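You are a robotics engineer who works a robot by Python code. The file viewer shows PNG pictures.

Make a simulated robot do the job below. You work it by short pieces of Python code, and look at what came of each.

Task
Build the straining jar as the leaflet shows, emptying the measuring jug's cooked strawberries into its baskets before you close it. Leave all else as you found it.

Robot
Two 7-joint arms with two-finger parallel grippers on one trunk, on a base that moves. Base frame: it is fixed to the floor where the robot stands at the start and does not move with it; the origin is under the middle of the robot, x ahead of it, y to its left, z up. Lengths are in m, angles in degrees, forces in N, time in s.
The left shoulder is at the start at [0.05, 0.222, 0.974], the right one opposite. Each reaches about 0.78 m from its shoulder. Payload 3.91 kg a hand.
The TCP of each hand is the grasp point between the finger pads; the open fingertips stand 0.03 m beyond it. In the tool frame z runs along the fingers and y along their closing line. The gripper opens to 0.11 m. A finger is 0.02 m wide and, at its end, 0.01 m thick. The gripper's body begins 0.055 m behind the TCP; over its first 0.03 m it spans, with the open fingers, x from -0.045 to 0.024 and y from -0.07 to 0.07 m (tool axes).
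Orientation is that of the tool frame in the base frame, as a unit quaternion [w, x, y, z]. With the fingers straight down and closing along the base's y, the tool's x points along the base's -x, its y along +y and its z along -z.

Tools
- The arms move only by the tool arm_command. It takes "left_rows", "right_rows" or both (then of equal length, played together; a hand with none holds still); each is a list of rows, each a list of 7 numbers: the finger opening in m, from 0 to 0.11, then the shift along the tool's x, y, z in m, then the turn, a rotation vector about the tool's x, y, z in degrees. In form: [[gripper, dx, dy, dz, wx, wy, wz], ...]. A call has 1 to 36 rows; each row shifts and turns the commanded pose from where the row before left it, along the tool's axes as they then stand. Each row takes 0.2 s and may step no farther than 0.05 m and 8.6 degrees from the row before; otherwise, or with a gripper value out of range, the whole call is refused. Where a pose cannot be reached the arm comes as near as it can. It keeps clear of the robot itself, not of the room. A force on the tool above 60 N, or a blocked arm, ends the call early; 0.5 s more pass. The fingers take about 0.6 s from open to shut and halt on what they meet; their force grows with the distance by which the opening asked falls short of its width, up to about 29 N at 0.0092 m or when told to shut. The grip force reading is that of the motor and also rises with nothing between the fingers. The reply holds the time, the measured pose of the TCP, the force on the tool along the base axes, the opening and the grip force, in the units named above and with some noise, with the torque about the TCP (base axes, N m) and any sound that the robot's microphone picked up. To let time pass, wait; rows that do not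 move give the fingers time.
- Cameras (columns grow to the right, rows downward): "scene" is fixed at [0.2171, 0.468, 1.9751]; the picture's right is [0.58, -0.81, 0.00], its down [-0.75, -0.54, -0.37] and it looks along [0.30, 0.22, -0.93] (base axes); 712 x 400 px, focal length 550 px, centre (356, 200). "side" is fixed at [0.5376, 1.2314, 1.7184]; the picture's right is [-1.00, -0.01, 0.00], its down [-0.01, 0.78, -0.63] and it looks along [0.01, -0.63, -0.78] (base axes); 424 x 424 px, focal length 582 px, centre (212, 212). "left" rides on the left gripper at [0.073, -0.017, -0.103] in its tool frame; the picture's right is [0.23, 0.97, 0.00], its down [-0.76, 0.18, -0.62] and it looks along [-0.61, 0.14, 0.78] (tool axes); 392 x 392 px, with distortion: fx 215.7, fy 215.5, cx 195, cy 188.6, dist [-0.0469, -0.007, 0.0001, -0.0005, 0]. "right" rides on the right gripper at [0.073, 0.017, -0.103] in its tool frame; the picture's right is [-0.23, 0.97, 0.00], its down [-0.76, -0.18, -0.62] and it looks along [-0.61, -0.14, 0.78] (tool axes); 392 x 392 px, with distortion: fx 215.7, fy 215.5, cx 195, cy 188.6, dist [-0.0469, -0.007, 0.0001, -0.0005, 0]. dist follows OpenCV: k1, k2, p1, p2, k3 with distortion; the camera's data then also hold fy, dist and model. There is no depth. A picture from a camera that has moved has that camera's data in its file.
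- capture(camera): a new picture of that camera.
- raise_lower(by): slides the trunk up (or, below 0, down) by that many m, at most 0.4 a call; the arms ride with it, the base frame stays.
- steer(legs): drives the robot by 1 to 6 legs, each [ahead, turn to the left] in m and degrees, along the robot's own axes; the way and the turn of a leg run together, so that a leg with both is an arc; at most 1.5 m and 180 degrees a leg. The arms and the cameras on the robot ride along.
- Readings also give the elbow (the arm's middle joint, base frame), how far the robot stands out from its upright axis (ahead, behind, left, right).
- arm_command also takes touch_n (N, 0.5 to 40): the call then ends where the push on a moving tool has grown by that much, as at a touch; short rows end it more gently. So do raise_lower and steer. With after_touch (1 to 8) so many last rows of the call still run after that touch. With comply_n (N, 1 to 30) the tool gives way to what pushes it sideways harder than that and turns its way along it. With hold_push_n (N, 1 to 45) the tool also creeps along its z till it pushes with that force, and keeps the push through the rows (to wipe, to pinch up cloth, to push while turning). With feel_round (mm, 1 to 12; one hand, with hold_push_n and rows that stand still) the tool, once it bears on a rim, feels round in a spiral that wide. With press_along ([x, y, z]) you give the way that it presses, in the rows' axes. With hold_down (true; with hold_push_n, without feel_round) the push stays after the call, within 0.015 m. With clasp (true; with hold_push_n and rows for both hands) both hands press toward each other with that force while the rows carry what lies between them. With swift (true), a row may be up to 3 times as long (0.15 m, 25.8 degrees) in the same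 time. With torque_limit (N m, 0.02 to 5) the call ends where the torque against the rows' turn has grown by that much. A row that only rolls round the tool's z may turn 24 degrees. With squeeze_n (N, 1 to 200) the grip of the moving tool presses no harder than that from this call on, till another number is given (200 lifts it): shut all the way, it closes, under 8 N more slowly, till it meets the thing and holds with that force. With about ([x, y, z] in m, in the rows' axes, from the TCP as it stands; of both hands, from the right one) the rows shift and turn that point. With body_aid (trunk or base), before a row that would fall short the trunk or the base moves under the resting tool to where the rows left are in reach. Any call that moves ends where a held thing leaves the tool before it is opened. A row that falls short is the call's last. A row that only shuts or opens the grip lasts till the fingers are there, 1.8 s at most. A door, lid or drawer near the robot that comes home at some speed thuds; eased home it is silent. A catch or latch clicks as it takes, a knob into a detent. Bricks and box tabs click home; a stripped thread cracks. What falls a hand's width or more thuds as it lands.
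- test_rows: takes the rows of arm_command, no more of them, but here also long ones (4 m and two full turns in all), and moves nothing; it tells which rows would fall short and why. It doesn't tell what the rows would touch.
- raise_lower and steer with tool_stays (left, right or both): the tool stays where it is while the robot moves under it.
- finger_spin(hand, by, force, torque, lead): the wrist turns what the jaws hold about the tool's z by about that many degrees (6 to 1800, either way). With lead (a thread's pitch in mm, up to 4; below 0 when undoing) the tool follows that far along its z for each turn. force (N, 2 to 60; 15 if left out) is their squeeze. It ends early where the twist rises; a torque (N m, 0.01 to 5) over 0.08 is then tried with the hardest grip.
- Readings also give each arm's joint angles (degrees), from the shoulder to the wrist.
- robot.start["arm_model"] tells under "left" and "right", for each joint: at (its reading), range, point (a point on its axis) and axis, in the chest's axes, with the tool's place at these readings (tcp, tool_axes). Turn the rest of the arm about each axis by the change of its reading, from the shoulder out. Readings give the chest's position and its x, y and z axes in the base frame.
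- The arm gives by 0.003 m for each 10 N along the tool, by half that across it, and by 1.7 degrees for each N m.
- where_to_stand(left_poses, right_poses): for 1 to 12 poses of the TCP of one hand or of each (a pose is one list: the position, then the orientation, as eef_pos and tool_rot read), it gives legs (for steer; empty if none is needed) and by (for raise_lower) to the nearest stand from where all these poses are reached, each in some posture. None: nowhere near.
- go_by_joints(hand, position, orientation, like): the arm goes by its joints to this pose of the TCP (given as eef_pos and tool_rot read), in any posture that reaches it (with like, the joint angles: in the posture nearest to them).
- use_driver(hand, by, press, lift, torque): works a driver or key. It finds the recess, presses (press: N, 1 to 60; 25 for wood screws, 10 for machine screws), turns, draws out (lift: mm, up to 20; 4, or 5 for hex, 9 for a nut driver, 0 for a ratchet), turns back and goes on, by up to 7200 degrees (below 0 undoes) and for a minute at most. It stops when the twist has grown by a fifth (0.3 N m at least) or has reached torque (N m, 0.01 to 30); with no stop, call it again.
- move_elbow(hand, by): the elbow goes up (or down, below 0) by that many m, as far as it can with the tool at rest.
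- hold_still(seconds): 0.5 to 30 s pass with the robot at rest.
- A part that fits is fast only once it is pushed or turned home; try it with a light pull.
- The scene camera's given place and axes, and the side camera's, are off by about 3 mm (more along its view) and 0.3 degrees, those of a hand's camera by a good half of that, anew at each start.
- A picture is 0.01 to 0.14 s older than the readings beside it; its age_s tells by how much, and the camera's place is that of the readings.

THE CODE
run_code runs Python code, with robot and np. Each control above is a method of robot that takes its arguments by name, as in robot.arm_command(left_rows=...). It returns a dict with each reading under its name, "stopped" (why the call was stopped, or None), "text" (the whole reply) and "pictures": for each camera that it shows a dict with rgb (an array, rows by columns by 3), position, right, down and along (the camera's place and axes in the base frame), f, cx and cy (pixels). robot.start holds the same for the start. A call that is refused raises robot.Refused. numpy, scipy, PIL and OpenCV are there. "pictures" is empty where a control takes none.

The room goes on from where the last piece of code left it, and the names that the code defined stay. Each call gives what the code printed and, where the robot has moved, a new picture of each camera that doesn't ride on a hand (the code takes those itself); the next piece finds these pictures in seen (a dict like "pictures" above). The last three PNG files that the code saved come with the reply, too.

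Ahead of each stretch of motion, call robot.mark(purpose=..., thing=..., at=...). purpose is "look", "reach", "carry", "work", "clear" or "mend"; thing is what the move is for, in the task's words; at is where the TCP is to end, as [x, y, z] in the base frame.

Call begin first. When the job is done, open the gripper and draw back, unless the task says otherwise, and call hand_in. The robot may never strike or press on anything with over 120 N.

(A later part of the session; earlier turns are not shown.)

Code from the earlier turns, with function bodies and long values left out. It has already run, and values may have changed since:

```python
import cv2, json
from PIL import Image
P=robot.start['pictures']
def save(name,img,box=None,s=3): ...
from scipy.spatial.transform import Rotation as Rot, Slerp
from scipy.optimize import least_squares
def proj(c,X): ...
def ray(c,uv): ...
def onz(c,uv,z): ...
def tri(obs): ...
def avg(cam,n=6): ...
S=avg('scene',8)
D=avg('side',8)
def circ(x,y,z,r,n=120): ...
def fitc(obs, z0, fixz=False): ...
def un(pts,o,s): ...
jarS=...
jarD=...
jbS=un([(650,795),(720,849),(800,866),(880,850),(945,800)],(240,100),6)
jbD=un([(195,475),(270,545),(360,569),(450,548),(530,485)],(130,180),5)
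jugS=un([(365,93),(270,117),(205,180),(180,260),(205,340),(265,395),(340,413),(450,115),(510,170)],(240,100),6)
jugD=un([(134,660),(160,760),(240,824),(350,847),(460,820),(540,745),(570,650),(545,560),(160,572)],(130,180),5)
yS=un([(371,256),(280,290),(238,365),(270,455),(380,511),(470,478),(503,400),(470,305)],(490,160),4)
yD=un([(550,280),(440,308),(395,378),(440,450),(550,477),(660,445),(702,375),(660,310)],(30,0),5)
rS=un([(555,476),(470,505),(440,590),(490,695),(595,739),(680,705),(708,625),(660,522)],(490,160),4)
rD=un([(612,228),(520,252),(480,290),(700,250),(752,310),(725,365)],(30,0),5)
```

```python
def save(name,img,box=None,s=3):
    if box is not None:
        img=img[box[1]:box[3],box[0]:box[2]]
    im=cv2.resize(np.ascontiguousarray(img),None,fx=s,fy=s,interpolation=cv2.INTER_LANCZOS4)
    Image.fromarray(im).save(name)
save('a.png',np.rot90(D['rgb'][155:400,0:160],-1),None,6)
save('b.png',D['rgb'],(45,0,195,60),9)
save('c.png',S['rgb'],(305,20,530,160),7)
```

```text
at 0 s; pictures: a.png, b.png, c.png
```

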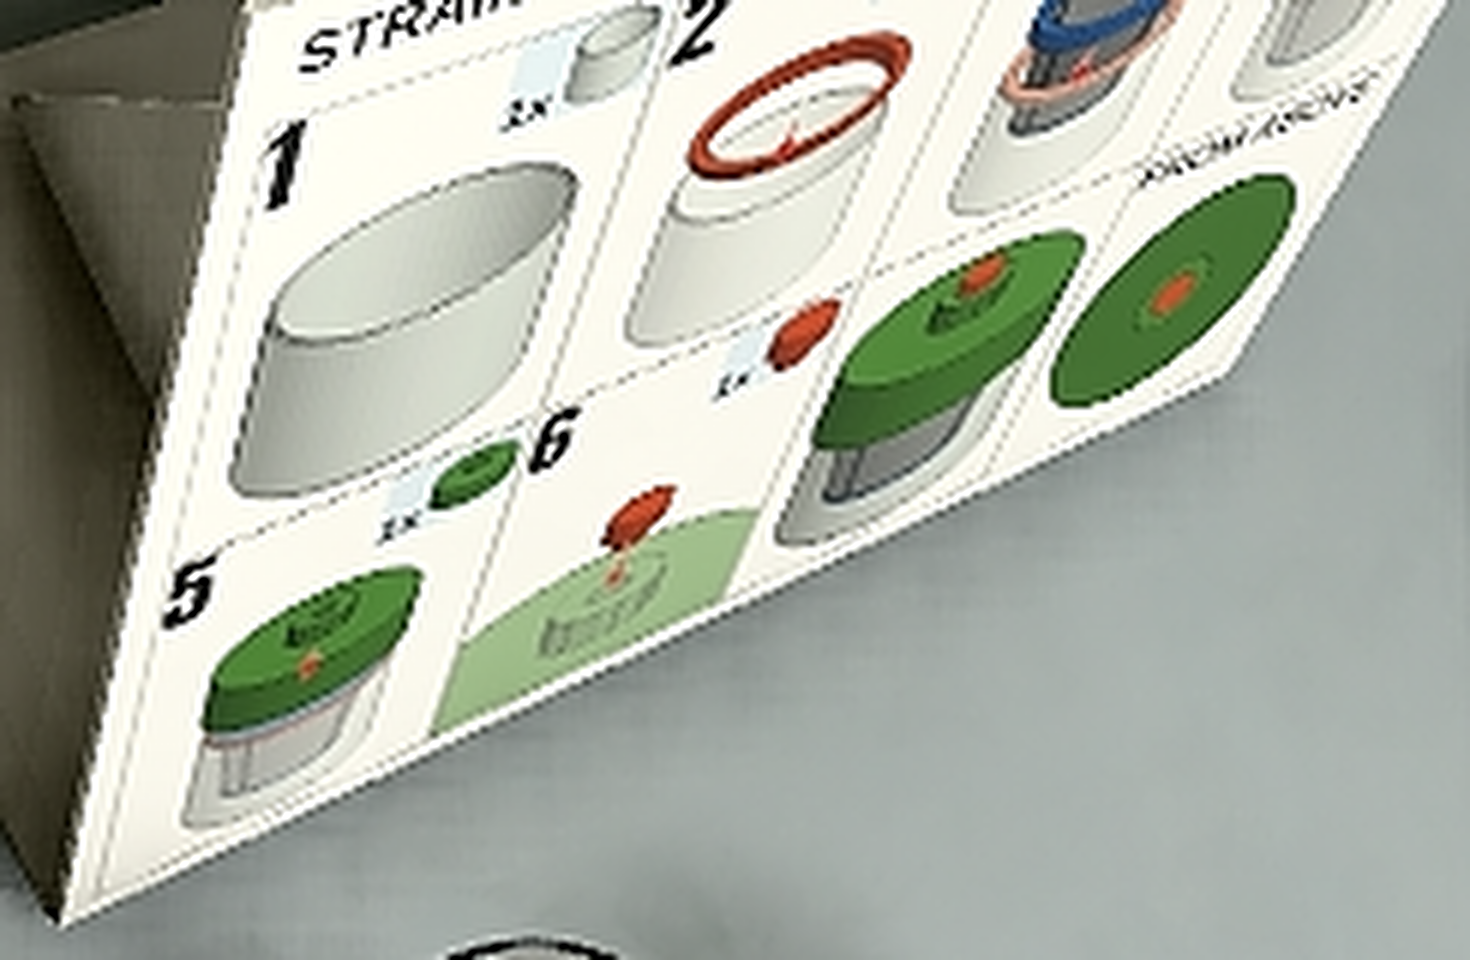

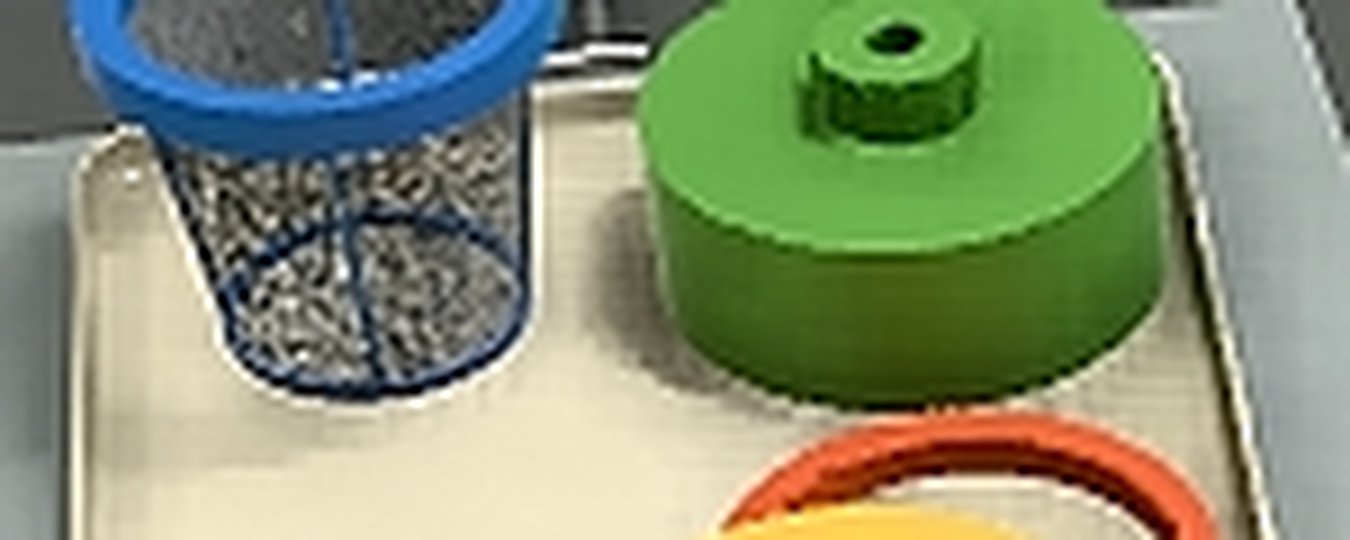

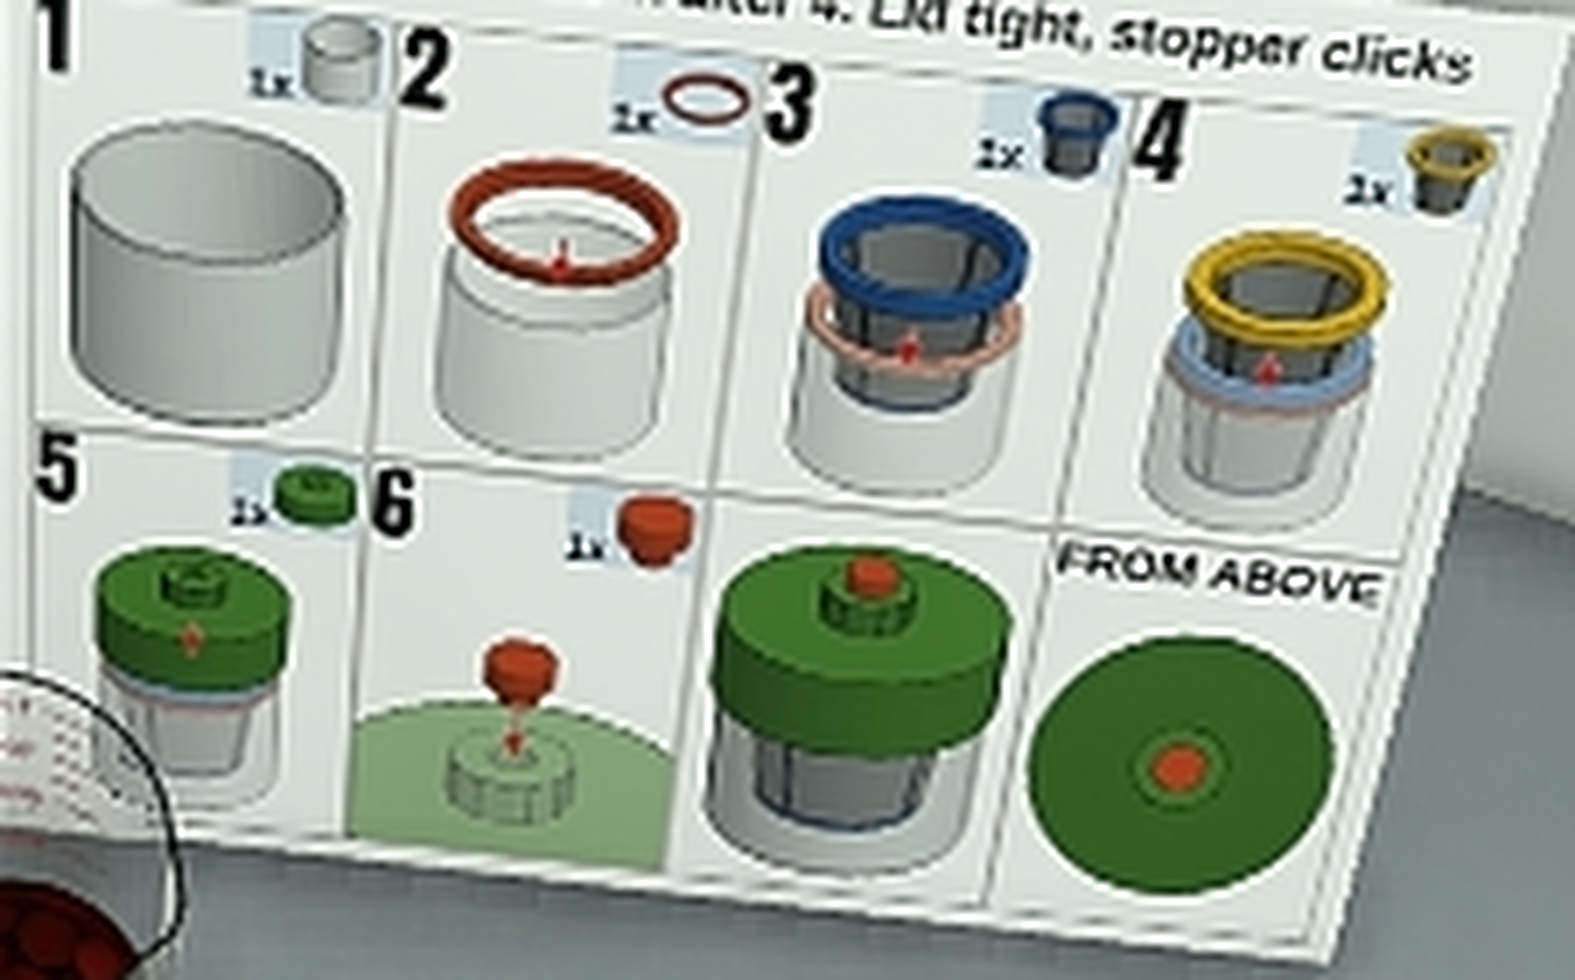

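```python
ZT=0.885; ZTR=0.888
o=(45,0)
print('blue bottom',fitc([(D,un([(226,320),(260,370),(350,398),(450,378),(525,300),(480,232),(385,212),(290,245)],o,9))],ZTR,True))
print('lid bottom',fitc([(D,un([(665,280),(730,362),(820,402),(910,410),(1020,398),(1110,345),(1163,265)],o,9)),(S,un([(775,612),(735,665),(727,725),(745,790),(800,855),(860,888)],(490,160),4))],ZTR,True))
for z in [0.935,0.945,0.955]:
    print('lid top',fitc([(D,un([(637,110),(670,180),(760,235),(890,255),(1020,237),(1120,180),(1165,100),(1140,35),(690,25)],o,9))],z,True))
for z in [0.955,0.965,0.975]:
    print('knob',onz(D,(45+893/9,40/9),z))
for z in [0.975,0.985,0.995]:
    print('blue top',fitc([(D,un([(72,0),(110,65),(200,108),(300,118),(420,100),(520,50),(560,0)],o,9))],z,True))
AM=robot.start['arm_model']
def fk(h,q,full=False):
    m=AM[h];R=np.eye(3);t=np.zeros(3);pts=[]
    for i in range(7):
        p=np.array(m['point'][i]);a=np.array(m['axis'][i]);a=a/np.linalg.norm(a)
        pts.append(R@p+t)
        Ri=cv2.Rodrigues(a*np.radians(q[i]-m['at'][i]))[0]
        t=t+R@(p-Ri@p);R=R@Ri
    pos=R@np.array(m['tcp'])+t; Rt=R@np.array(m['tool_axes']).T
    return (pos,Rt,pts) if full else (pos,Rt)
def Rz(d): return Rot.from_euler('z',d,degrees=True).as_matrix()
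def ik(h,pos,R,stand,q0,w=1e-4):
    x,y,th,zc=stand
    p=Rz(-th)@(np.array(pos)-[x,y,zc]);Rl=Rz(-th)@R
    rg=np.array(AM[h]['range']);q0=np.clip(q0,rg[:,0]+.1,rg[:,1]-.1)
    def f(q):
        a,b=fk(h,q)
        return np.r_[a-p,0.2*cv2.Rodrigues(b@Rl.T)[0].ravel(),w*np.radians(q-q0)*30]
    s=least_squares(f,q0,bounds=(rg[:,0],rg[:,1]),x_scale=30,max_nfev=60)
    el=Rz(th)@fk(h,s.x,True)[2][3]+[x,y,zc]
    return s.x,np.linalg.norm(s.fun[:6]),el
DOWN=np.diag([-1.,1,-1])
def Rd(yaw): return Rz(yaw)@DOWN
def quat(R):
    q=Rot.from_matrix(R).as_quat(); return [q[3],q[0],q[1],q[2]]
def q2R(q): return Rot.from_quat([q[1],q[2],q[3],q[0]]).as_matrix()
np.set_printoptions(precision=4,suppress=True,linewidth=160)
stand=(0.14,0.42,35,1.2)
q=np.array(robot.start['right_joint angles'])
T=[('ring',(0.691,0.20,0.92),0),('ring',(0.691,0.086,0.92),0),('jar',(0.53,0.72,1.01),35),('jar',(0.595,0.625,1.01),35),('jarhi',(0.595,0.625,1.13),35),('blue',(0.80,0.05,1.005),30),('blue',(0.79,-0.03,1.005),-60),('lid',(0.69,0.0,0.985),0),('jar',(0.562,0.673,1.07),35),('stop',(0.80,0.318,0.93),0)]
for n,p,yw in T:
    qq,e,el=ik('right',p,Rd(yw),stand,q); print(n,yw,qq.round(0),round(e,4),el)
```

```text
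blue bottom {'x': np.float64(0.8556), 'y': np.float64(0.0171), 'z': 0.888, 'r': np.float64(0.0406), 'rms': np.float64(0.0013)}
lid bottom {'x': np.float64(0.7145), 'y': np.float64(-0.0029), 'z': 0.888, 'r': np.float64(0.0655), 'rms': np.float64(0.0025)}
lid top {'x': np.float64(0.7123), 'y': np.float64(-0.0071), 'z': 0.935, 'r': np.float64(0.0695), 'rms': np.float64(0.0007)}
lid top {'x': np.float64(0.7101), 'y': np.float64(0.0087), 'z': 0.945, 'r': np.float64(0.0686), 'rms': np.float64(0.0007)}
lid top {'x': np.float64(0.7079), 'y': np.float64(0.0246), 'z': 0.955, 'r': np.float64(0.0677), 'rms': np.float64(0.0007)}
knob [ 0.71277254 -0.0037817   0.955     ]
knob [0.7104779  0.01239831 0.965     ]
knob [0.70818327 0.02857832 0.975     ]
blue top {'x': np.float64(0.8573), 'y': np.float64(0.0022), 'z': 0.975, 'r': np.float64(0.0633), 'rms': np.float64(0.0005)}
blue top {'x': np.float64(0.853), 'y': np.float64(0.0187), 'z': 0.985, 'r': np.float64(0.0625), 'rms': np.float64(0.0005)}
blue top {'x': np.float64(0.8487), 'y': np.float64(0.0353), 'z': 0.995, 'r': np.float64(0.0616), 'rms': np.float64(0.0005)}
ring 0 [ 109.   94. -125.  102.   85.  -75.   44.] 0.0002 [0.4778 0.0215 1.1871]
ring 0 [ 106.  106. -118.   93.   85.  -78.   23.] 0.0002 [ 0.425  -0.0065  1.1727]
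jar 35 [ 107.    1. -117.   69.  116.  -73.   60.] 0.0001 [0.537  0.442  1.2773]
jar 35 [ 109.   21. -119.   85.  111.  -71.   56.] 0.0001 [0.5818 0.3497 1.2858]
jarhi 35 [ 119.   21. -112.   80.  119.  -85.   53.] 0.0001 [0.5654 0.3382 1.3336]
blue 30 [ 118.   85. -124.   55.   95.  -87.  -26.] 0.0001 [0.5118 0.0487 1.2098]
blue -60 [ 118.   85. -126.   39.   98.  -87.   48.] 0.0001 [0.5131 0.0499 1.2094]
lid 0 [ 109.  111. -104.   83.   83.  -92.    7.] 0.0001 [ 0.402  -0.0145  1.166 ]
jar 35 [ 114.   12. -114.   77.  117.  -78.   58.] 0.0001 [0.557  0.3889 1.3107]
stop 0 [ 104.   59. -130.   71.  107.  -67.   41.] 0.0001 [0.585  0.1587 1.2282]
at 0 s; pictures: none, as the robot has not moved
```

```python
JUG=np.array([0.5587,0.8472,ZT]); JAR=np.array([0.5618,0.673,ZT])
def onplane(c,uv,p0,n):
    d=ray(c,uv); return c['position']+d*((p0-c['position'])@n)/(d@n)
for z in [1.0,1.01,1.02]:
    X=onz(D,(130+455/5,180+1150/5),z); print('side handle',z,X,np.degrees(np.arctan2(*(X-JUG)[1::-1])),np.hypot(*(X-JUG)[:2]))
for ang in [100,103,105]:
    hd=Rz(ang)[:,0];n=Rz(ang)[:,1]
    print(ang)
    for uv in [(188,192),(180,222),(100,168),(72,190),(112,208),(100,300),(135,298),(118,311)]:
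        X=onplane(S,(240+uv[0]/6,100+uv[1]/6),JUG,n); print('  ',uv,round((X-JUG)@hd,4),round(X[2]-ZT,4), (proj(D,X)[0]-[130,180])*5)
save('a.png',S['rgb'],(245,110,335,200),12)
save('b.png',D['rgb'],(160,330,250,424),11)
```

```text
side handle 1.0 [0.5298 0.9706 1.    ] 103.19801050959795 0.1267928688410961
side handle 1.01 [0.5299 0.9743 1.01  ] 102.7868441712023 0.13030508654580866
side handle 1.02 [0.53   0.9779 1.02  ] 102.39727992710041 0.13382366226598225
100
   (188, 192) 0.0639 0.1356 [386.9824 885.4714]
   (180, 222) 0.0713 0.1091 [392.0215 955.3011]
   (100, 168) 0.0992 0.1244 [ 409.1484 1034.2778]
   (72, 190) 0.1155 0.0966 [ 419.4457 1137.9129]
   (112, 208) 0.0999 0.0962 [ 409.6323 1079.6461]
   (100, 300) 0.1213 0.0092 [ 422.078  1272.8025]
   (135, 298) 0.1036 0.0258 [ 411.8346 1189.0188]
   (118, 311) 0.1143 0.0063 [ 417.9456 1250.9821]
103
   (188, 192) 0.061 0.1432 [397.3379 859.8837]
   (180, 222) 0.068 0.1178 [403.3112 927.1415]
   (100, 168) 0.0942 0.1362 [425.3725 993.2468]
   (72, 190) 0.1095 0.1107 [ 437.9769 1090.3593]
   (112, 208) 0.0949 0.1084 [ 425.5093 1039.2818]
   (100, 300) 0.115 0.0254 [ 439.982  1226.1318]
   (135, 298) 0.0984 0.0394 [ 427.2255 1149.3849]
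   (118, 311) 0.1084 0.0216 [ 434.7035 1207.4551]
105
   (188, 192) 0.0593 0.1479 [403.7955 843.9275]
   (180, 222) 0.066 0.1232 [410.3482 909.5892]
   (100, 168) 0.0913 0.1435 [435.4618 967.7308]
   (72, 190) 0.106 0.1194 [ 449.4883 1060.8196]
   (112, 208) 0.092 0.116 [ 435.3843 1014.1764]
   (100, 300) 0.1112 0.0353 [ 451.107  1197.1322]
   (135, 298) 0.0954 0.0478 [ 436.8003 1124.7283]
   (118, 311) 0.105 0.031 [ 445.1221 1180.3942]
at 0 s; pictures: a.png, b.png
```

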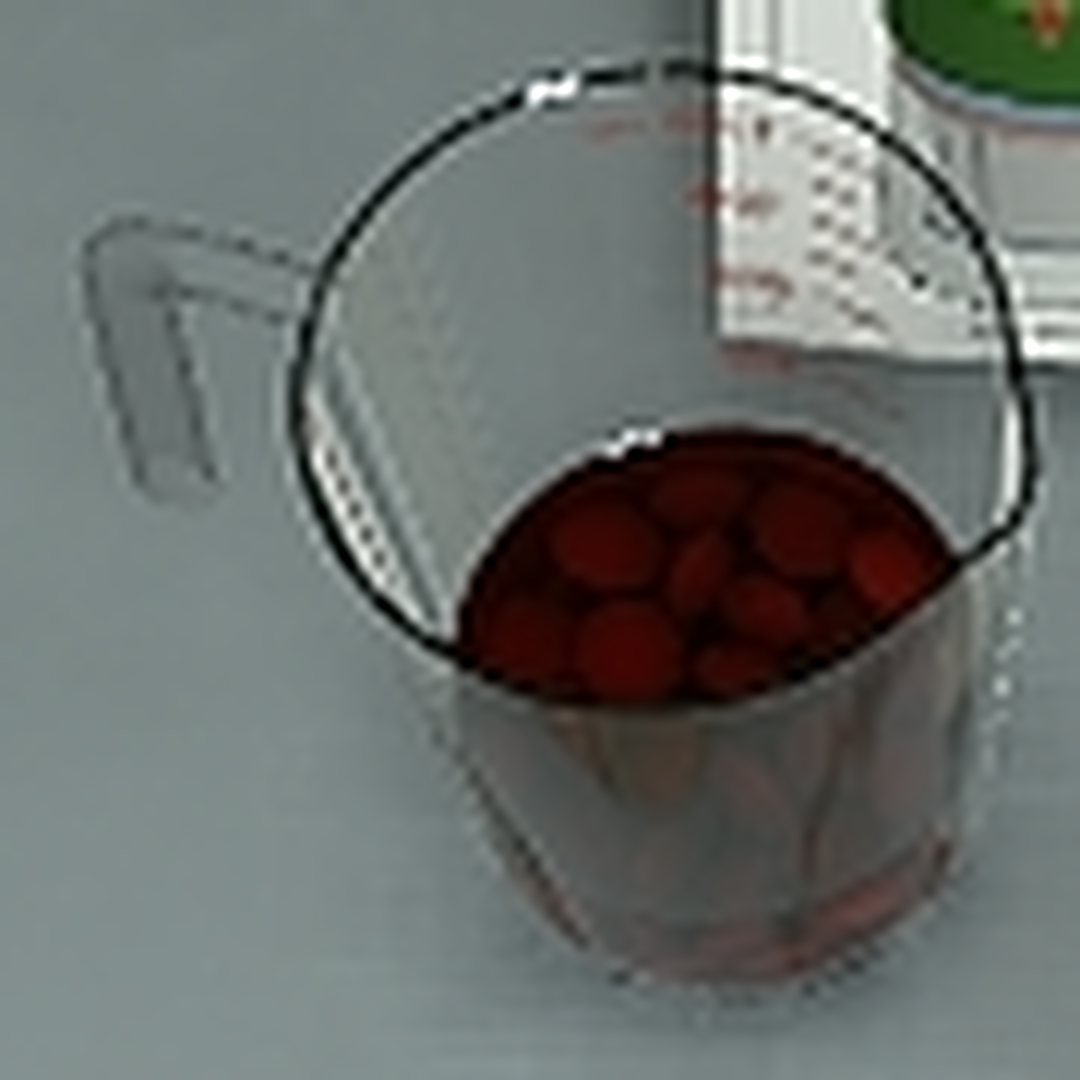

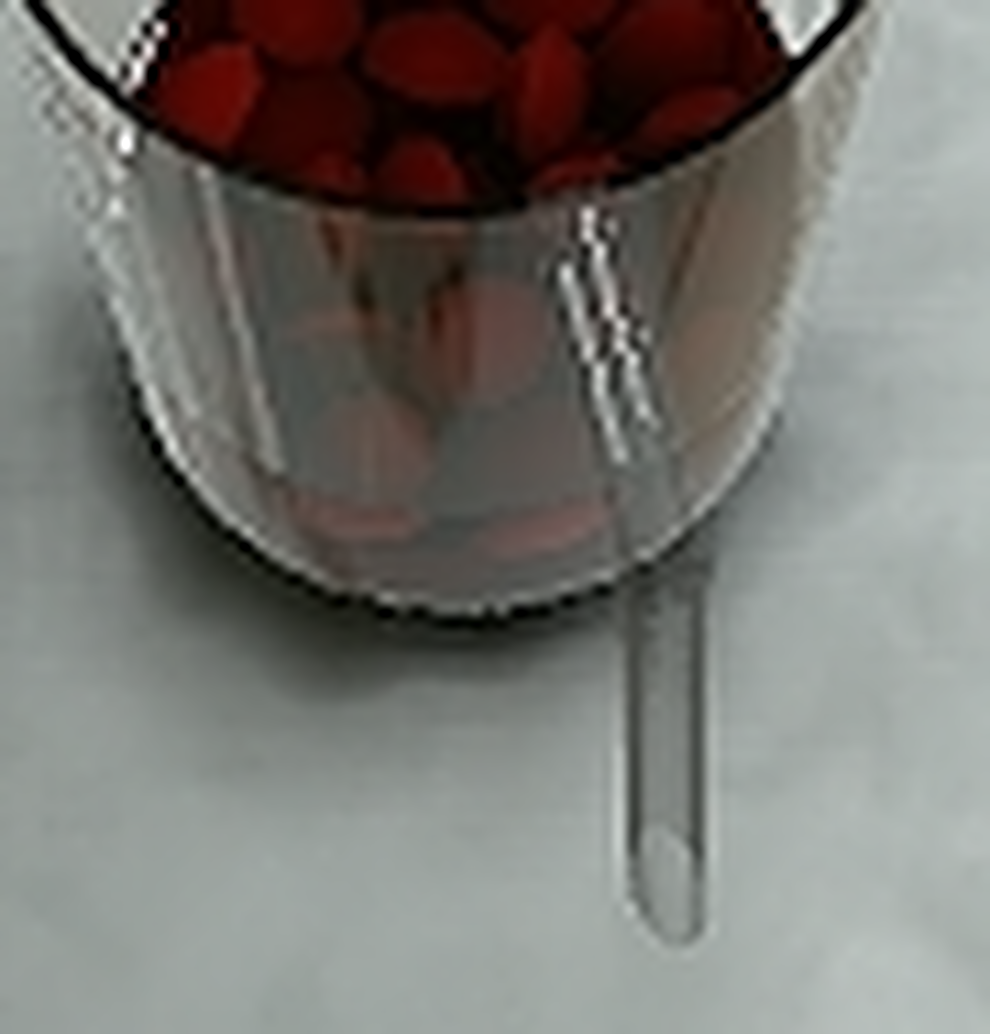

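```python
def Rh(yaw,pitch):
    # horizontal tool, camera up, pitched down by pitch
    R0=np.array([[0,0,1.],[0,-1,0],[1,0,0]])
    return Rz(yaw)@Rot.from_euler('y',pitch,degrees=True).as_matrix()@R0
def rotv(ax,deg): 
    ax=np.array(ax,float); return Rot.from_rotvec(ax/np.linalg.norm(ax)*np.radians(deg)).as_matrix()
ua=Rz(15)[:,0]; va=Rz(15)[:,1]
for zc in [1.17]:
  stand=(0.13,0.41,35,zc)
  g=JUG+[0,0,0.048]-0.01*ua; Rg=Rh(15,10); lip0=JUG-0.065*va+[0,0,0.147]
  for q0 in [[0,40,0,90,150,0,30],[0,40,0,90,-150,0,-30],[0,60,0,90,90,-30,90],[0,60,0,90,60,30,120],[0,60,0,90,-60,30,-120],[0,60,0,90,-100,-30,-80]]:
    q=np.array(q0,float)
    q,e,el=ik('left',g-0.12*ua,Rg,stand,q); print('pre',q.round(0),round(e,4),el)
    q,e,el=ik('left',g,Rg,stand,q); print('grip',q.round(0),round(e,4),el)
    for t in [30,60,90,125]:
        Rt=rotv(ua,t); lip=JAR+0.025*va+[0,0,0.16 if t>50 else 0.2]
        q,e,el=ik('left',lip+Rt@(g-lip0),Rt@Rg,stand,q); print('  ',t,q.round(0),round(e,4),el)
  q=np.array(robot.start['right_joint angles'])
  T=[('ring',(0.691,0.20,0.92),0),('jar',(0.53,0.72,1.01),35),('jarhi',(0.53,0.72,1.14),35),('blue',(0.826,0.065,1.005),30),('bluehi',(0.826,0.065,1.13),30),('lid',(0.713,0.0,0.975),0),('jar',(0.562,0.673,1.07),35),('stop',(0.80,0.318,0.93),0)]
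  for n,p,yw in T:
    qq,e,el=ik('right',p,Rd(yw),stand,q); print(n,yw,qq.round(0),round(e,4),el)
```

```text
pre [  5.  41. -33. 120. 164.  30.  54.] 0.0002 [-0.0335  0.797   0.9421]
grip [ 34.  34. -52.  96. 164.  28.  64.] 0.0002 [0.082  0.8333 0.9643]
   30 [ 63.  43. -84. 117. 164.  58.  58.] 0.0073 [0.1032 0.895  1.0692]
   60 [ 60.  43. -78. 118. 164.  61.  24.] 0.0019 [0.1011 0.892  1.0602]
   90 [ 50.  34. -58. 121. 164.  65. -23.] 0.0017 [0.1223 0.861  1.0118]
   125 [ 63.  29. -70. 121. 162.  73. -51.] 0.0 [0.1712 0.8649 1.0557]
pre [  -7.   12.   -8.  120. -156.   32.  -12.] 0.0001 [-0.0015  0.6597  0.8777]
grip [  15.    4.  -12.   96. -159.   31.  -14.] 0.0 [0.112  0.6886 0.8878]
   30 [  10.  -23.    2.  117. -164.   51.  -65.] 0.0158 [0.1652 0.5646 0.9035]
   60 [  11.  -23.    3.  118. -164.   47.  -95.] 0.0191 [0.1685 0.5672 0.9045]
   90 [  14.  -23.   -0.  120. -164.   47. -123.] 0.032 [0.1814 0.575  0.9095]
   125 [  15.  -23.   -8.  121. -164.   42. -156.] 0.0447 [0.1842 0.5739 0.9112]
pre [ 13.  48. -44. 120. 155.  33.  70.] 0.0002 [-0.029   0.8298  0.97  ]
grip [ 34.  34. -52.  96. 164.  28.  64.] 0.0 [0.0821 0.8338 0.9648]
   30 [ 63.  44. -84. 117. 164.  58.  58.] 0.0073 [0.1032 0.895  1.0693]
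   60 [ 61.  43. -78. 118. 164.  61.  24.] 0.0019 [0.1011 0.892  1.0602]
   90 [ 50.  34. -58. 121. 164.  65. -23.] 0.0017 [0.1223 0.861  1.0118]
   125 [ 63.  29. -70. 121. 162.  73. -51.] 0.0 [0.1712 0.8649 1.0557]
pre [ -7.   6.  -4. 120.  29. -35. 159.] 0.0002 [0.0116 0.6349 0.8738]
grip [ 14.  -1.  -7.  96.  25. -32. 157.] 0.0 [0.1226 0.6671 0.8862]
   30 [ 13.  -2. -15. 118.   0. -50. 150.] 0.0001 [0.1252 0.656  0.8853]
   60 [ 17.   7. -21. 118.  -8. -49. 138.] 0.0 [0.114  0.7053 0.8928]
   90 [ 27.  12. -30. 121. -15. -57. 122.] 0.0 [0.1362 0.7501 0.9177]
   125 [ 39.  14. -44. 121. -22. -63. 101.] 0.0 [0.1712 0.7802 0.9527]
pre [   7.   43.  -35.  120.  -18.  -30. -122.] 0.0002 [-0.0331  0.8049  0.9483]
grip [  29.   30.  -44.   96.  -10.  -27. -128.] 0.0 [0.0808 0.8144 0.9463]
   30 [  39.   36.  -53.  118.  -10.  -54. -150.] 0.0001 [0.0889 0.8477 0.9819]
   60 [  47.   39.  -61.  118.  -15.  -58. -169.] 0.0 [0.0932 0.8684 1.0114]
   90 [  86.   40.  -98.  121.  -11.  -72. -172.] 0.0001 [0.1372 0.9032 1.1506]
   125 [ 124.   17. -132.  121.    2.  -82. -172.] 0.0001 [0.2048 0.8223 1.3193]
pre [  17.   51.  -49.  120.  -28.  -35. -103.] 0.0002 [-0.0252  0.843   0.9833]
grip [  37.   35.  -56.   96.  -19.  -29. -110.] 0.0 [0.0835 0.843  0.9752]
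   30 [  49.   40.  -66.  118.  -11.  -56. -138.] 0.0001 [0.0934 0.8742 1.021 ]
   60 [  57.   43.  -73.  118.  -15.  -61. -159.] 0.0 [0.0989 0.8879 1.0495]
   90 [  86.   40.  -98.  121.  -11.  -72. -172.] 0.0001 [0.1372 0.9032 1.1507]
   125 [ 124.   17. -132.  121.    2.  -82. -172.] 0.0001 [0.2048 0.8223 1.3193]
ring 0 [ 113.   93. -123.  102.   87.  -80.   44.] 0.0002 [0.4745 0.0161 1.1608]
jar 35 [ 108.   -0. -115.   64.  118.  -77.   57.] 0.0001 [0.5203 0.4368 1.2553]
jarhi 35 [ 119.   -3. -109.   53.  124.  -93.   51.] 0.0 [0.4957 0.4343 1.306 ]
blue 30 [ 116.   73. -127.   41.  104.  -88.  -29.] 0.0001 [0.5379 0.0819 1.2028]
bluehi 30 [ 127.   62. -129.   24.  102. -103.  -37.] 0.0002 [0.5506 0.1202 1.2523]
lid 0 [ 113.  105. -106.   75.   83.  -95.    6.] 0.0001 [ 0.4255 -0.0119  1.1433]
jar 35 [ 115.   10. -113.   71.  119.  -83.   54.] 0.0001 [0.5396 0.3866 1.2879]
stop 0 [ 106.   57. -129.   68.  108.  -71.   40.] 0.0001 [0.577  0.1569 1.2074]
at 0 s; pictures: none, as the robot has not moved
```

```python
def show(r,h=None):
    global last
    last=r
    if h is None: print(r['text']); return
    print('t',r['time_s'],'stop',r['stopped'],{k[len(h)+1:]:v for k,v in r.items() if k.startswith(h+'_')})
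    for k,v in r.items():
        if k not in robot.start: print('   ',k,v)
robot.mark(purpose='reach',thing='red ring on the tray',at=[0.376,0.648,1.157])
r=robot.raise_lower(by=0.2,tool_stays='both'); show(r)
r=robot.steer(legs=[[0,71.5],[0.43,0],[0,-37.5]]); show(r)
```

```text
time_s: 3.7
left_eef_pos: [0.3426, 0.4509, 1.1611]
left_tool_rot: [-0.001, -0.001, 1.0, 0.0]
left_ft_force: [-1.0, -0.3, 0.2]
left_torque: [0.0, 0.03, -0.02]
left_gripper_width: 0.1099
left_grasp_force: 0.0
left_joint angles: [5.3, 126.7, -3.1, 99.1, 126.6, -87.3, 5.5]
left_elbow: [0.0557, 0.4621, 1.3525]
right_eef_pos: [0.3341, 0.0673, 1.1565]
right_tool_rot: [0.0, 0.001, 1.0, -0.001]
right_ft_force: [0.7, 0.5, 0.0]
right_torque: [0.03, 0.0, -0.04]
right_gripper_width: 0.1099
right_grasp_force: 0.0
right_joint angles: [132.3, 2.2, -101.9, 90.3, 132.6, -82.5, 80.6]
right_elbow: [0.2731, -0.2119, 1.371]
trunk travel left (down, up): [-0.416, 0.066]
robot x, y, heading: [-0.0015, -0.0031, -0.0]
stands out: [0.387, 0.293, 0.526, 0.293]
chest position: [0.0001, 0.0004, 1.1733]
chest axes: [[1.0, 0.0, 0.0], [0.0, 1.0, 0.0], [0.0, 0.0, 1.0]]
time_s: 11.4
left_eef_pos: [0.1629, 0.9675, 1.1605]
left_tool_rot: [0.0, -0.294, 0.956, -0.001]
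left_ft_force: [0.0, -0.4, 0.0]
left_torque: [-0.02, 0.02, 0.03]
left_gripper_width: 0.1099
left_grasp_force: 0.1
left_joint angles: [5.3, 126.7, -3.0, 99.1, 126.6, -87.5, 5.6]
left_elbow: [-0.0838, 0.8136, 1.3508]
right_eef_pos: [0.3736, 0.6463, 1.1579]
right_tool_rot: [0.001, -0.293, 0.956, 0.0]
right_ft_force: [1.0, 0.2, 0.0]
right_torque: [0.01, -0.02, 0.01]
right_gripper_width: 0.1099
right_grasp_force: 0.1
right_joint angles: [132.2, 2.2, -101.7, 90.2, 132.6, -82.7, 80.6]
right_elbow: [0.4771, 0.3802, 1.3733]
trunk travel left (down, up): [-0.415, 0.067]
robot x, y, heading: [0.1342, 0.4024, 34.3]
stands out: [0.387, 0.293, 0.525, 0.293]
chest position: [0.1336, 0.4032, 1.174]
chest axes: [[0.8274, 0.5616, -0.0001], [-0.5616, 0.8274, 0.0001], [0.0001, -0.0001, 1.0]]
at 11 s; pictures: scene, side
```

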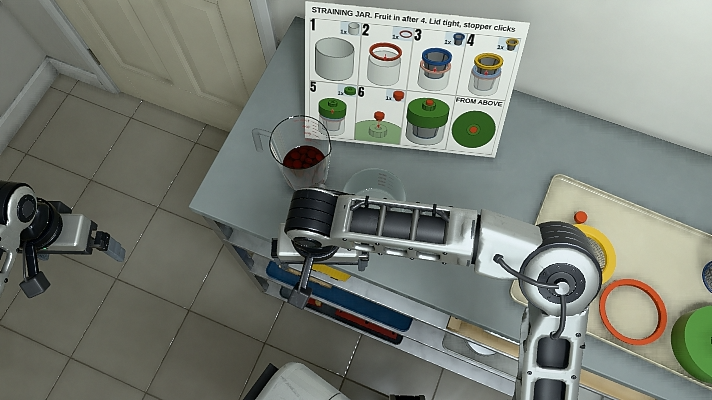

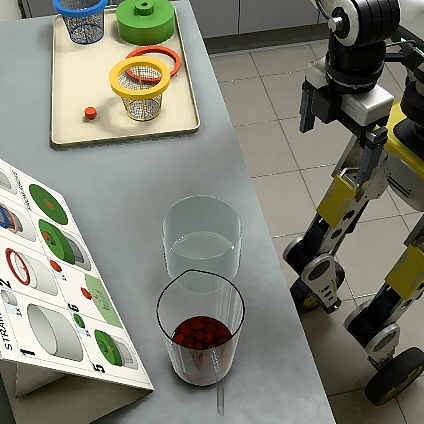

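```python
from scipy.interpolate import PchipInterpolator
CMD={h:[np.array(last[h+'_eef_pos'],float),q2R(last[h+'_tool_rot']),0.11] for h in ['left','right']}
def rows_from(h,poses,start=None):
    p,R,_=start or CMD[h]; rows=[]
    for p2,R2,g in poses:
        d=R.T@(np.array(p2)-p); w=np.degrees(Rot.from_matrix(R.T@R2).as_rotvec())
        rows.append([float(np.clip(g,0,0.11)),*map(float,d),*map(float,w)]); p,R=np.array(p2),R2
    return rows
def path(h,wps,v=0.042,w=7.8,blend=0.04,start=None,nmin=2,n=None):
    # wps: list of (p,R,g); corners rounded, eased speed
    pts=[start or CMD[h]]
    for p,R,g in wps:
        pts.append([pts[-1][0] if p is None else np.array(p,float),pts[-1][1] if R is None else R,pts[-1][2] if g is None else g])
    s=[0]
    for a,b in zip(pts,pts[1:]):
        ang=np.degrees(Rot.from_matrix(a[1].T@b[1]).magnitude())
        s.append(s[-1]+max(np.linalg.norm(b[0]-a[0])/v,ang/w,1e-3))
    s=np.array(s);L=s[-1]
    Pp=np.array([q[0] for q in pts]);G=[q[2] for q in pts]
    sl=Slerp(s,Rot.from_matrix([q[1] for q in pts]))
    lin=lambda t:np.array([np.interp(t,s,Pp[:,k]) for k in range(3)])
    def pos(t):
        for i in range(1,len(s)-1):
            b=min(blend/v,(s[i]-s[i-1])/2,(s[i+1]-s[i])/2)
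            if abs(t-s[i])<b:
                u=(t-s[i]+b)/(2*b); return (1-u)**2*lin(s[i]-b)+2*u*(1-u)*Pp[i]+u*u*lin(s[i]+b)
        return lin(t)
    N=n or nmin
    while True:
        k=np.arange(N)+.5; wt=np.minimum(1,np.minimum(k,N-k)/2.2+0.1)
        if wt.sum()>=L or n: break
        N+=1
    T=np.minimum(np.cumsum(wt)/wt.sum()*L,L)
    return [(pos(t),sl(t).as_matrix(),float(np.interp(t,s,G))) for t in T]
def run(h,poses,test=True,quiet=False,**kw):
    rows=rows_from(h,poses)
    if test:
        t=robot.test_rows(**{h+'_rows':rows}); 
        if not quiet: print('test:',t['text'][:300])
        if test=='only': return t
    r=robot.arm_command(**{h+'_rows':rows},**kw)
    if r['stopped']: CMD[h]=[np.array(r[h+'_eef_pos'],float),q2R(r[h+'_tool_rot']),poses[-1][2]]
    else: CMD[h]=[np.array(poses[-1][0]),poses[-1][1],poses[-1][2]]
    show(r,h); print('   cmd',CMD[h][0],'rows',len(rows))
    return r
RING=np.array([0.6912,0.1439,0.90])
uu=Rz(12)[:,0]; vv=Rz(12)[:,1]
gp=RING+0.058*uu
ps=path('right',[((gp[0],gp[1],1.04),Rd(102),0.045)])
print(len(ps)); print(robot.test_rows(right_rows=rows_from('right',ps)))
```

```text
17
{'stopped': None, 'text': 'every row is in reach', 'every row is in reach': '', 'pictures': {}}
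at 11 s; pictures: scene, side
```

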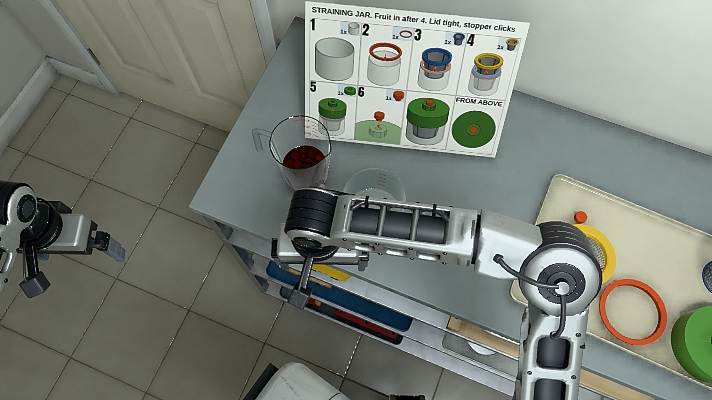

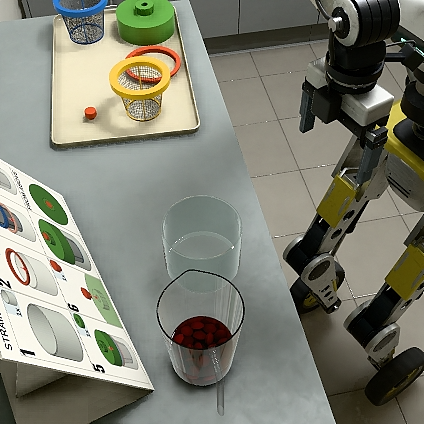

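```python
robot.mark(purpose='reach',thing='red ring',at=[gp[0],gp[1],0.921])
r=run('right',ps,test=False)
H1=avg('right',6)
save('a.png',H1['rgb'],(0,0,392,290),4)
print({k:v for k,v in H1.items() if k!='rgb'})
```

```text
t 15.2 stop None {'eef_pos': [0.7471, 0.1565, 1.0389], 'tool_rot': [0.001, 0.777, -0.63, -0.003], 'ft_force': [0.0, 0.0, -0.8], 'torque': [-0.03, 0.0, -0.03], 'gripper_width': 0.0465, 'grasp_force': 0.0, 'joint angles': [116.8, 86.4, -108.0, 84.4, 90.9, -99.0, -70.0], 'elbow': [0.4968, 0.0226, 1.1855]}
    right joints allow a turn about the tool's z of [240.0, -100.0]
   cmd [0.7479 0.156  1.04  ] rows 17
{'position': array([0.7464, 0.0822, 1.1419]), 'right': array([-0.9998,  0.0196,  0.0049]), 'down': array([0.0184, 0.7803, 0.6252]), 'along': array([ 0.0084,  0.6252, -0.7805]), 'f': 215.7, 'cx': 195.0, 'cy': 188.6, 'fy': 215.5, 'dist': array([-0.0469, -0.007 ,  0.0001, -0.0005,  0.    ]), 'model': 'radial', 'age_s': 0.131}
at 15 s; pictures: scene, side, a.png
```

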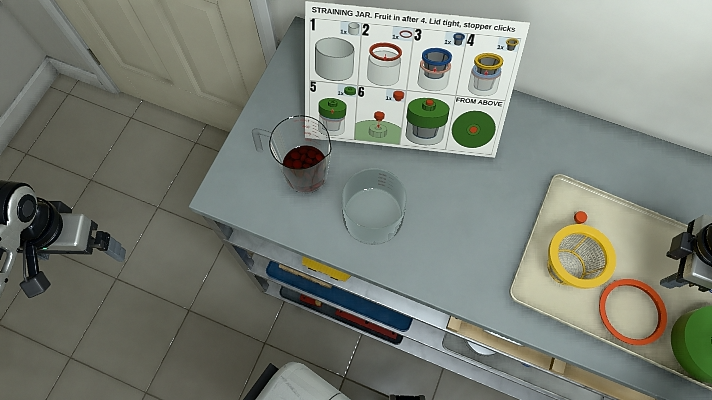

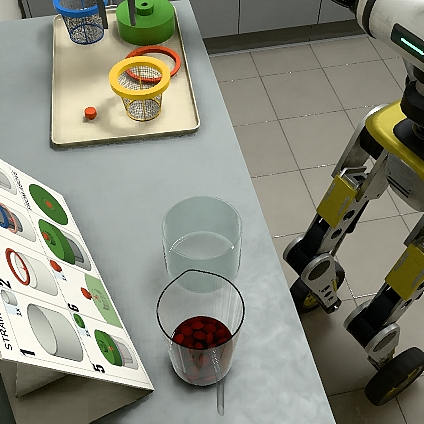

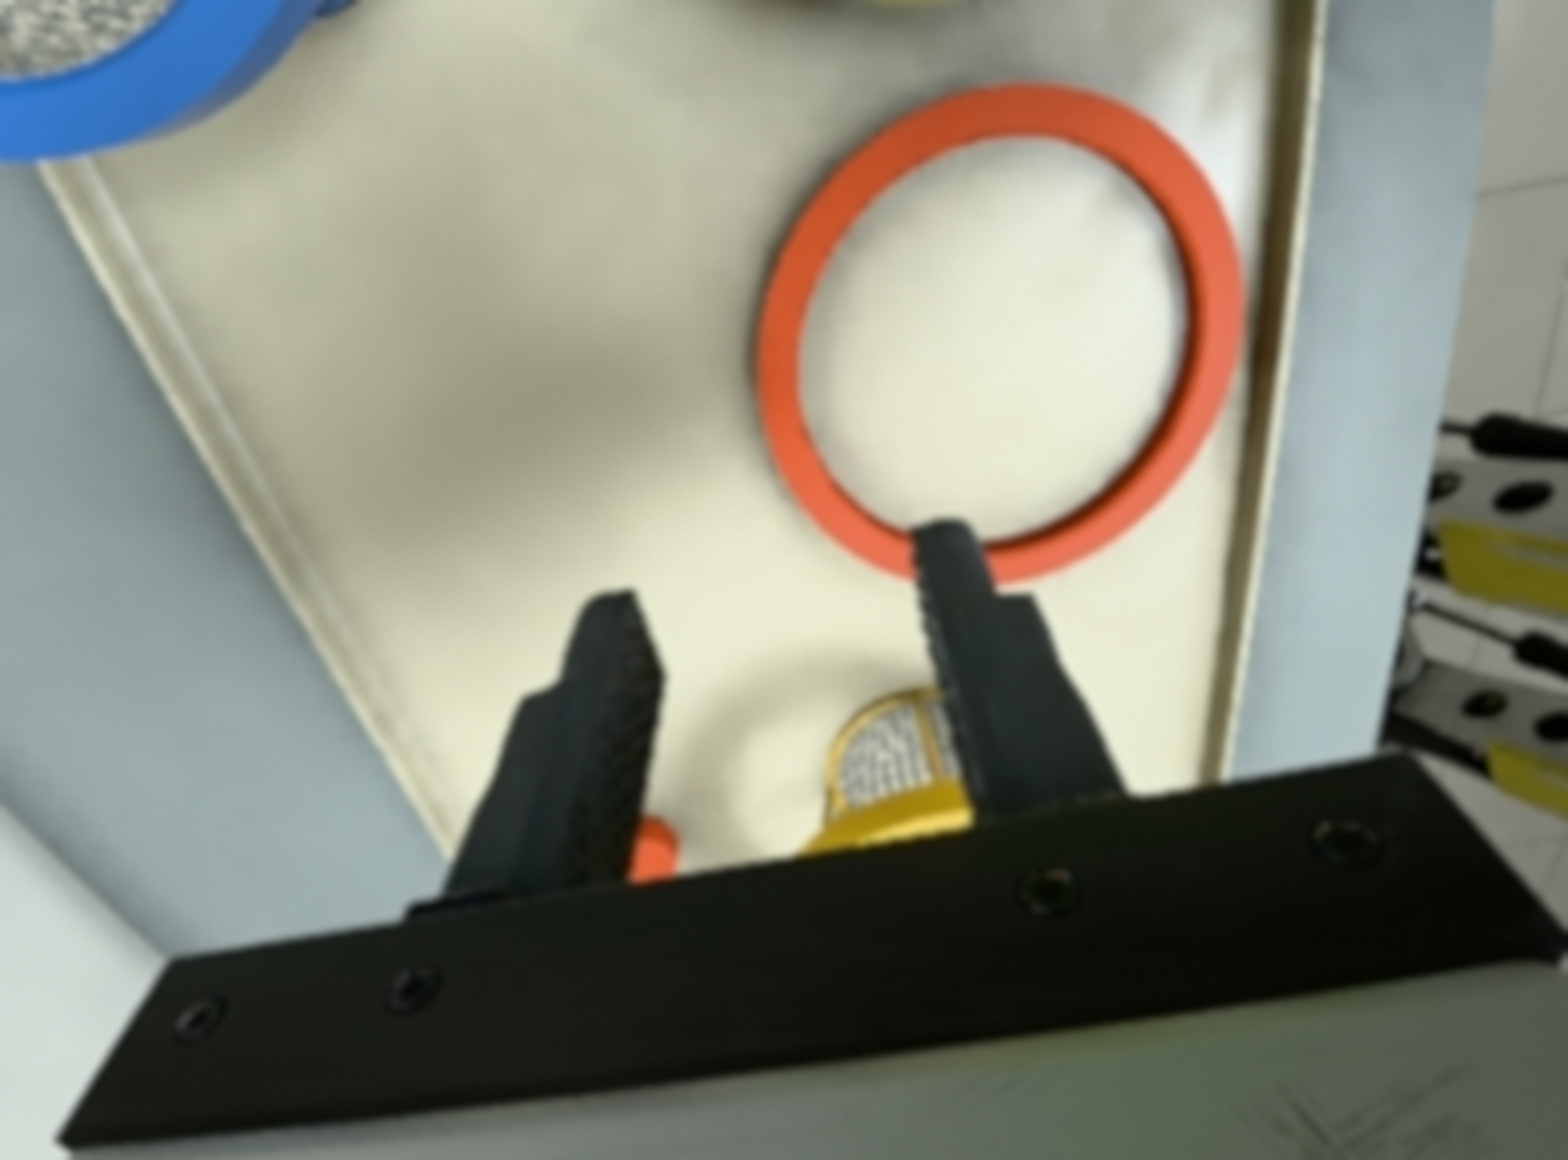

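```python
from scipy.ndimage import map_coordinates, gaussian_filter1d
def score(img,col):
    a=img.astype(float);R,G,B=a[...,0],a[...,1],a[...,2]
    return {'red':R-G,'blue':B-R,'yellow':(R+G)/2-B,'green':G-(R+B)/2,'gray':(R+G+B)/3,'dark':-(R+G+B)/3,'nb':-B}[col]
def edges(c,x,y,z,r,col,sign=-1,win=5,thr=8,n=90,arc=None):
    sc=score(c['rgb'],col) if isinstance(col,str) else col
    A=proj(c,circ(x,y,z,r,n));B=proj(c,circ(x,y,z,r*1.02,n));out=[]
    for i in range(n):
        if arc is not None and not any((i*360/n-a)%360<=(b-a) for a,b in arc): continue
        t=A[(i+1)%n]-A[i-1];nn=np.array([t[1],-t[0]]);nn/=np.linalg.norm(nn)
        if nn@(B[i]-A[i])<0: nn=-nn
        s=np.arange(-win,win+.01,.1);Q=A[i]+s[:,None]*nn
        if Q.min()<1 or Q[:,0].max()>sc.shape[1]-1 or Q[:,1].max()>sc.shape[0]-1: continue
        v=map_coordinates(sc,[Q[:,1]-.5,Q[:,0]-.5],order=1)
        g=sign*gaussian_filter1d(v,6,order=1,mode='nearest')*10;k=g.argmax()
        if g[k]>thr and 3<k<len(s)-4: out.append(tuple(Q[k]))
    return out
def draw(name,c,box,s,circles=(),pts=(),P3=()):
    img=c['rgb'];box=box or (0,0,img.shape[1],img.shape[0])
    im=cv2.resize(np.ascontiguousarray(img[box[1]:box[3],box[0]:box[2]]),None,fx=s,fy=s,interpolation=cv2.INTER_CUBIC)
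    for q in circles:
        for p in proj(c,circ(*q,n=72)): cv2.circle(im,tuple(int(round(a)) for a in (p-box[:2])*s),1,(255,0,255),-1)
    for p in pts: cv2.circle(im,tuple(int(round(a)) for a in (np.array(p)-box[:2])*s),2,(0,255,255),-1)
    for X in P3: cv2.circle(im,tuple(int(round(a)) for a in (proj(c,X)[0]-box[:2])*s),3,(255,255,0),-1)
    Image.fromarray(im).save(name)
def F(d): return {k:float(v) for k,v in d.items()}
eo=edges(H1,0.6912,0.1439,0.8995,0.0644,'red',-1,6); ei=edges(H1,0.6912,0.1439,0.8995,0.053,'red',1,6,arc=[(260,370)])
for z in [0.895,0.9,0.905]: print(F(fitc([(H1,eo)],z,True)),F(fitc([(H1,ei)],z,True)))
p,R,_=CMD['right']; w=0.0455
tips=[p+R@[sx*0.01,sy*w/2,0.03] for sx in (1,-1) for sy in (1,-1)]
draw('a.png',H1,(100,0,330,200),6,[(0.6912,0.1439,0.8995,0.0644)],eo+ei,tips)
eS=edges(S,0.6912,0.1439,0.8995,0.0644,'red',-1,3); print('scene',F(fitc([(S,eS)],0.9,True)))
eD=edges(D,0.6912,0.1439,0.8995,0.0644,'red',-1,3,arc=[(160,350)]); print('side',F(fitc([(D,eD)],0.9,True)))
D1=avg('side',4); draw('b.png',D1,(70,0,190,100),9,[(0.6912,0.1439,0.8995,0.0644)],[],tips)
draw('c.png',S,(590,270,680,355),11,[(0.6912,0.1439,0.8995,0.0644)])
```

```text
{'x': 0.6868, 'y': 0.1476, 'z': 0.895, 'r': 0.0657, 'rms': 0.0002} {'x': 0.6869, 'y': 0.1472, 'z': 0.895, 'r': 0.0546, 'rms': 0.0001}
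{'x': 0.688, 'y': 0.1462, 'z': 0.9, 'r': 0.0644, 'rms': 0.0002} {'x': 0.6881, 'y': 0.1458, 'z': 0.9, 'r': 0.0534, 'rms': 0.0001}
{'x': 0.6892, 'y': 0.1449, 'z': 0.905, 'r': 0.063, 'rms': 0.0001} {'x': 0.6893, 'y': 0.1445, 'z': 0.905, 'r': 0.0523, 'rms': 0.0001}
scene {'x': 0.6917, 'y': 0.1436, 'z': 0.9, 'r': 0.0645, 'rms': 0.0003}
side {'x': 0.6871, 'y': 0.1434, 'z': 0.9, 'r': 0.0643, 'rms': 0.0004}
at 15 s; pictures: a.png, b.png, c.png
```

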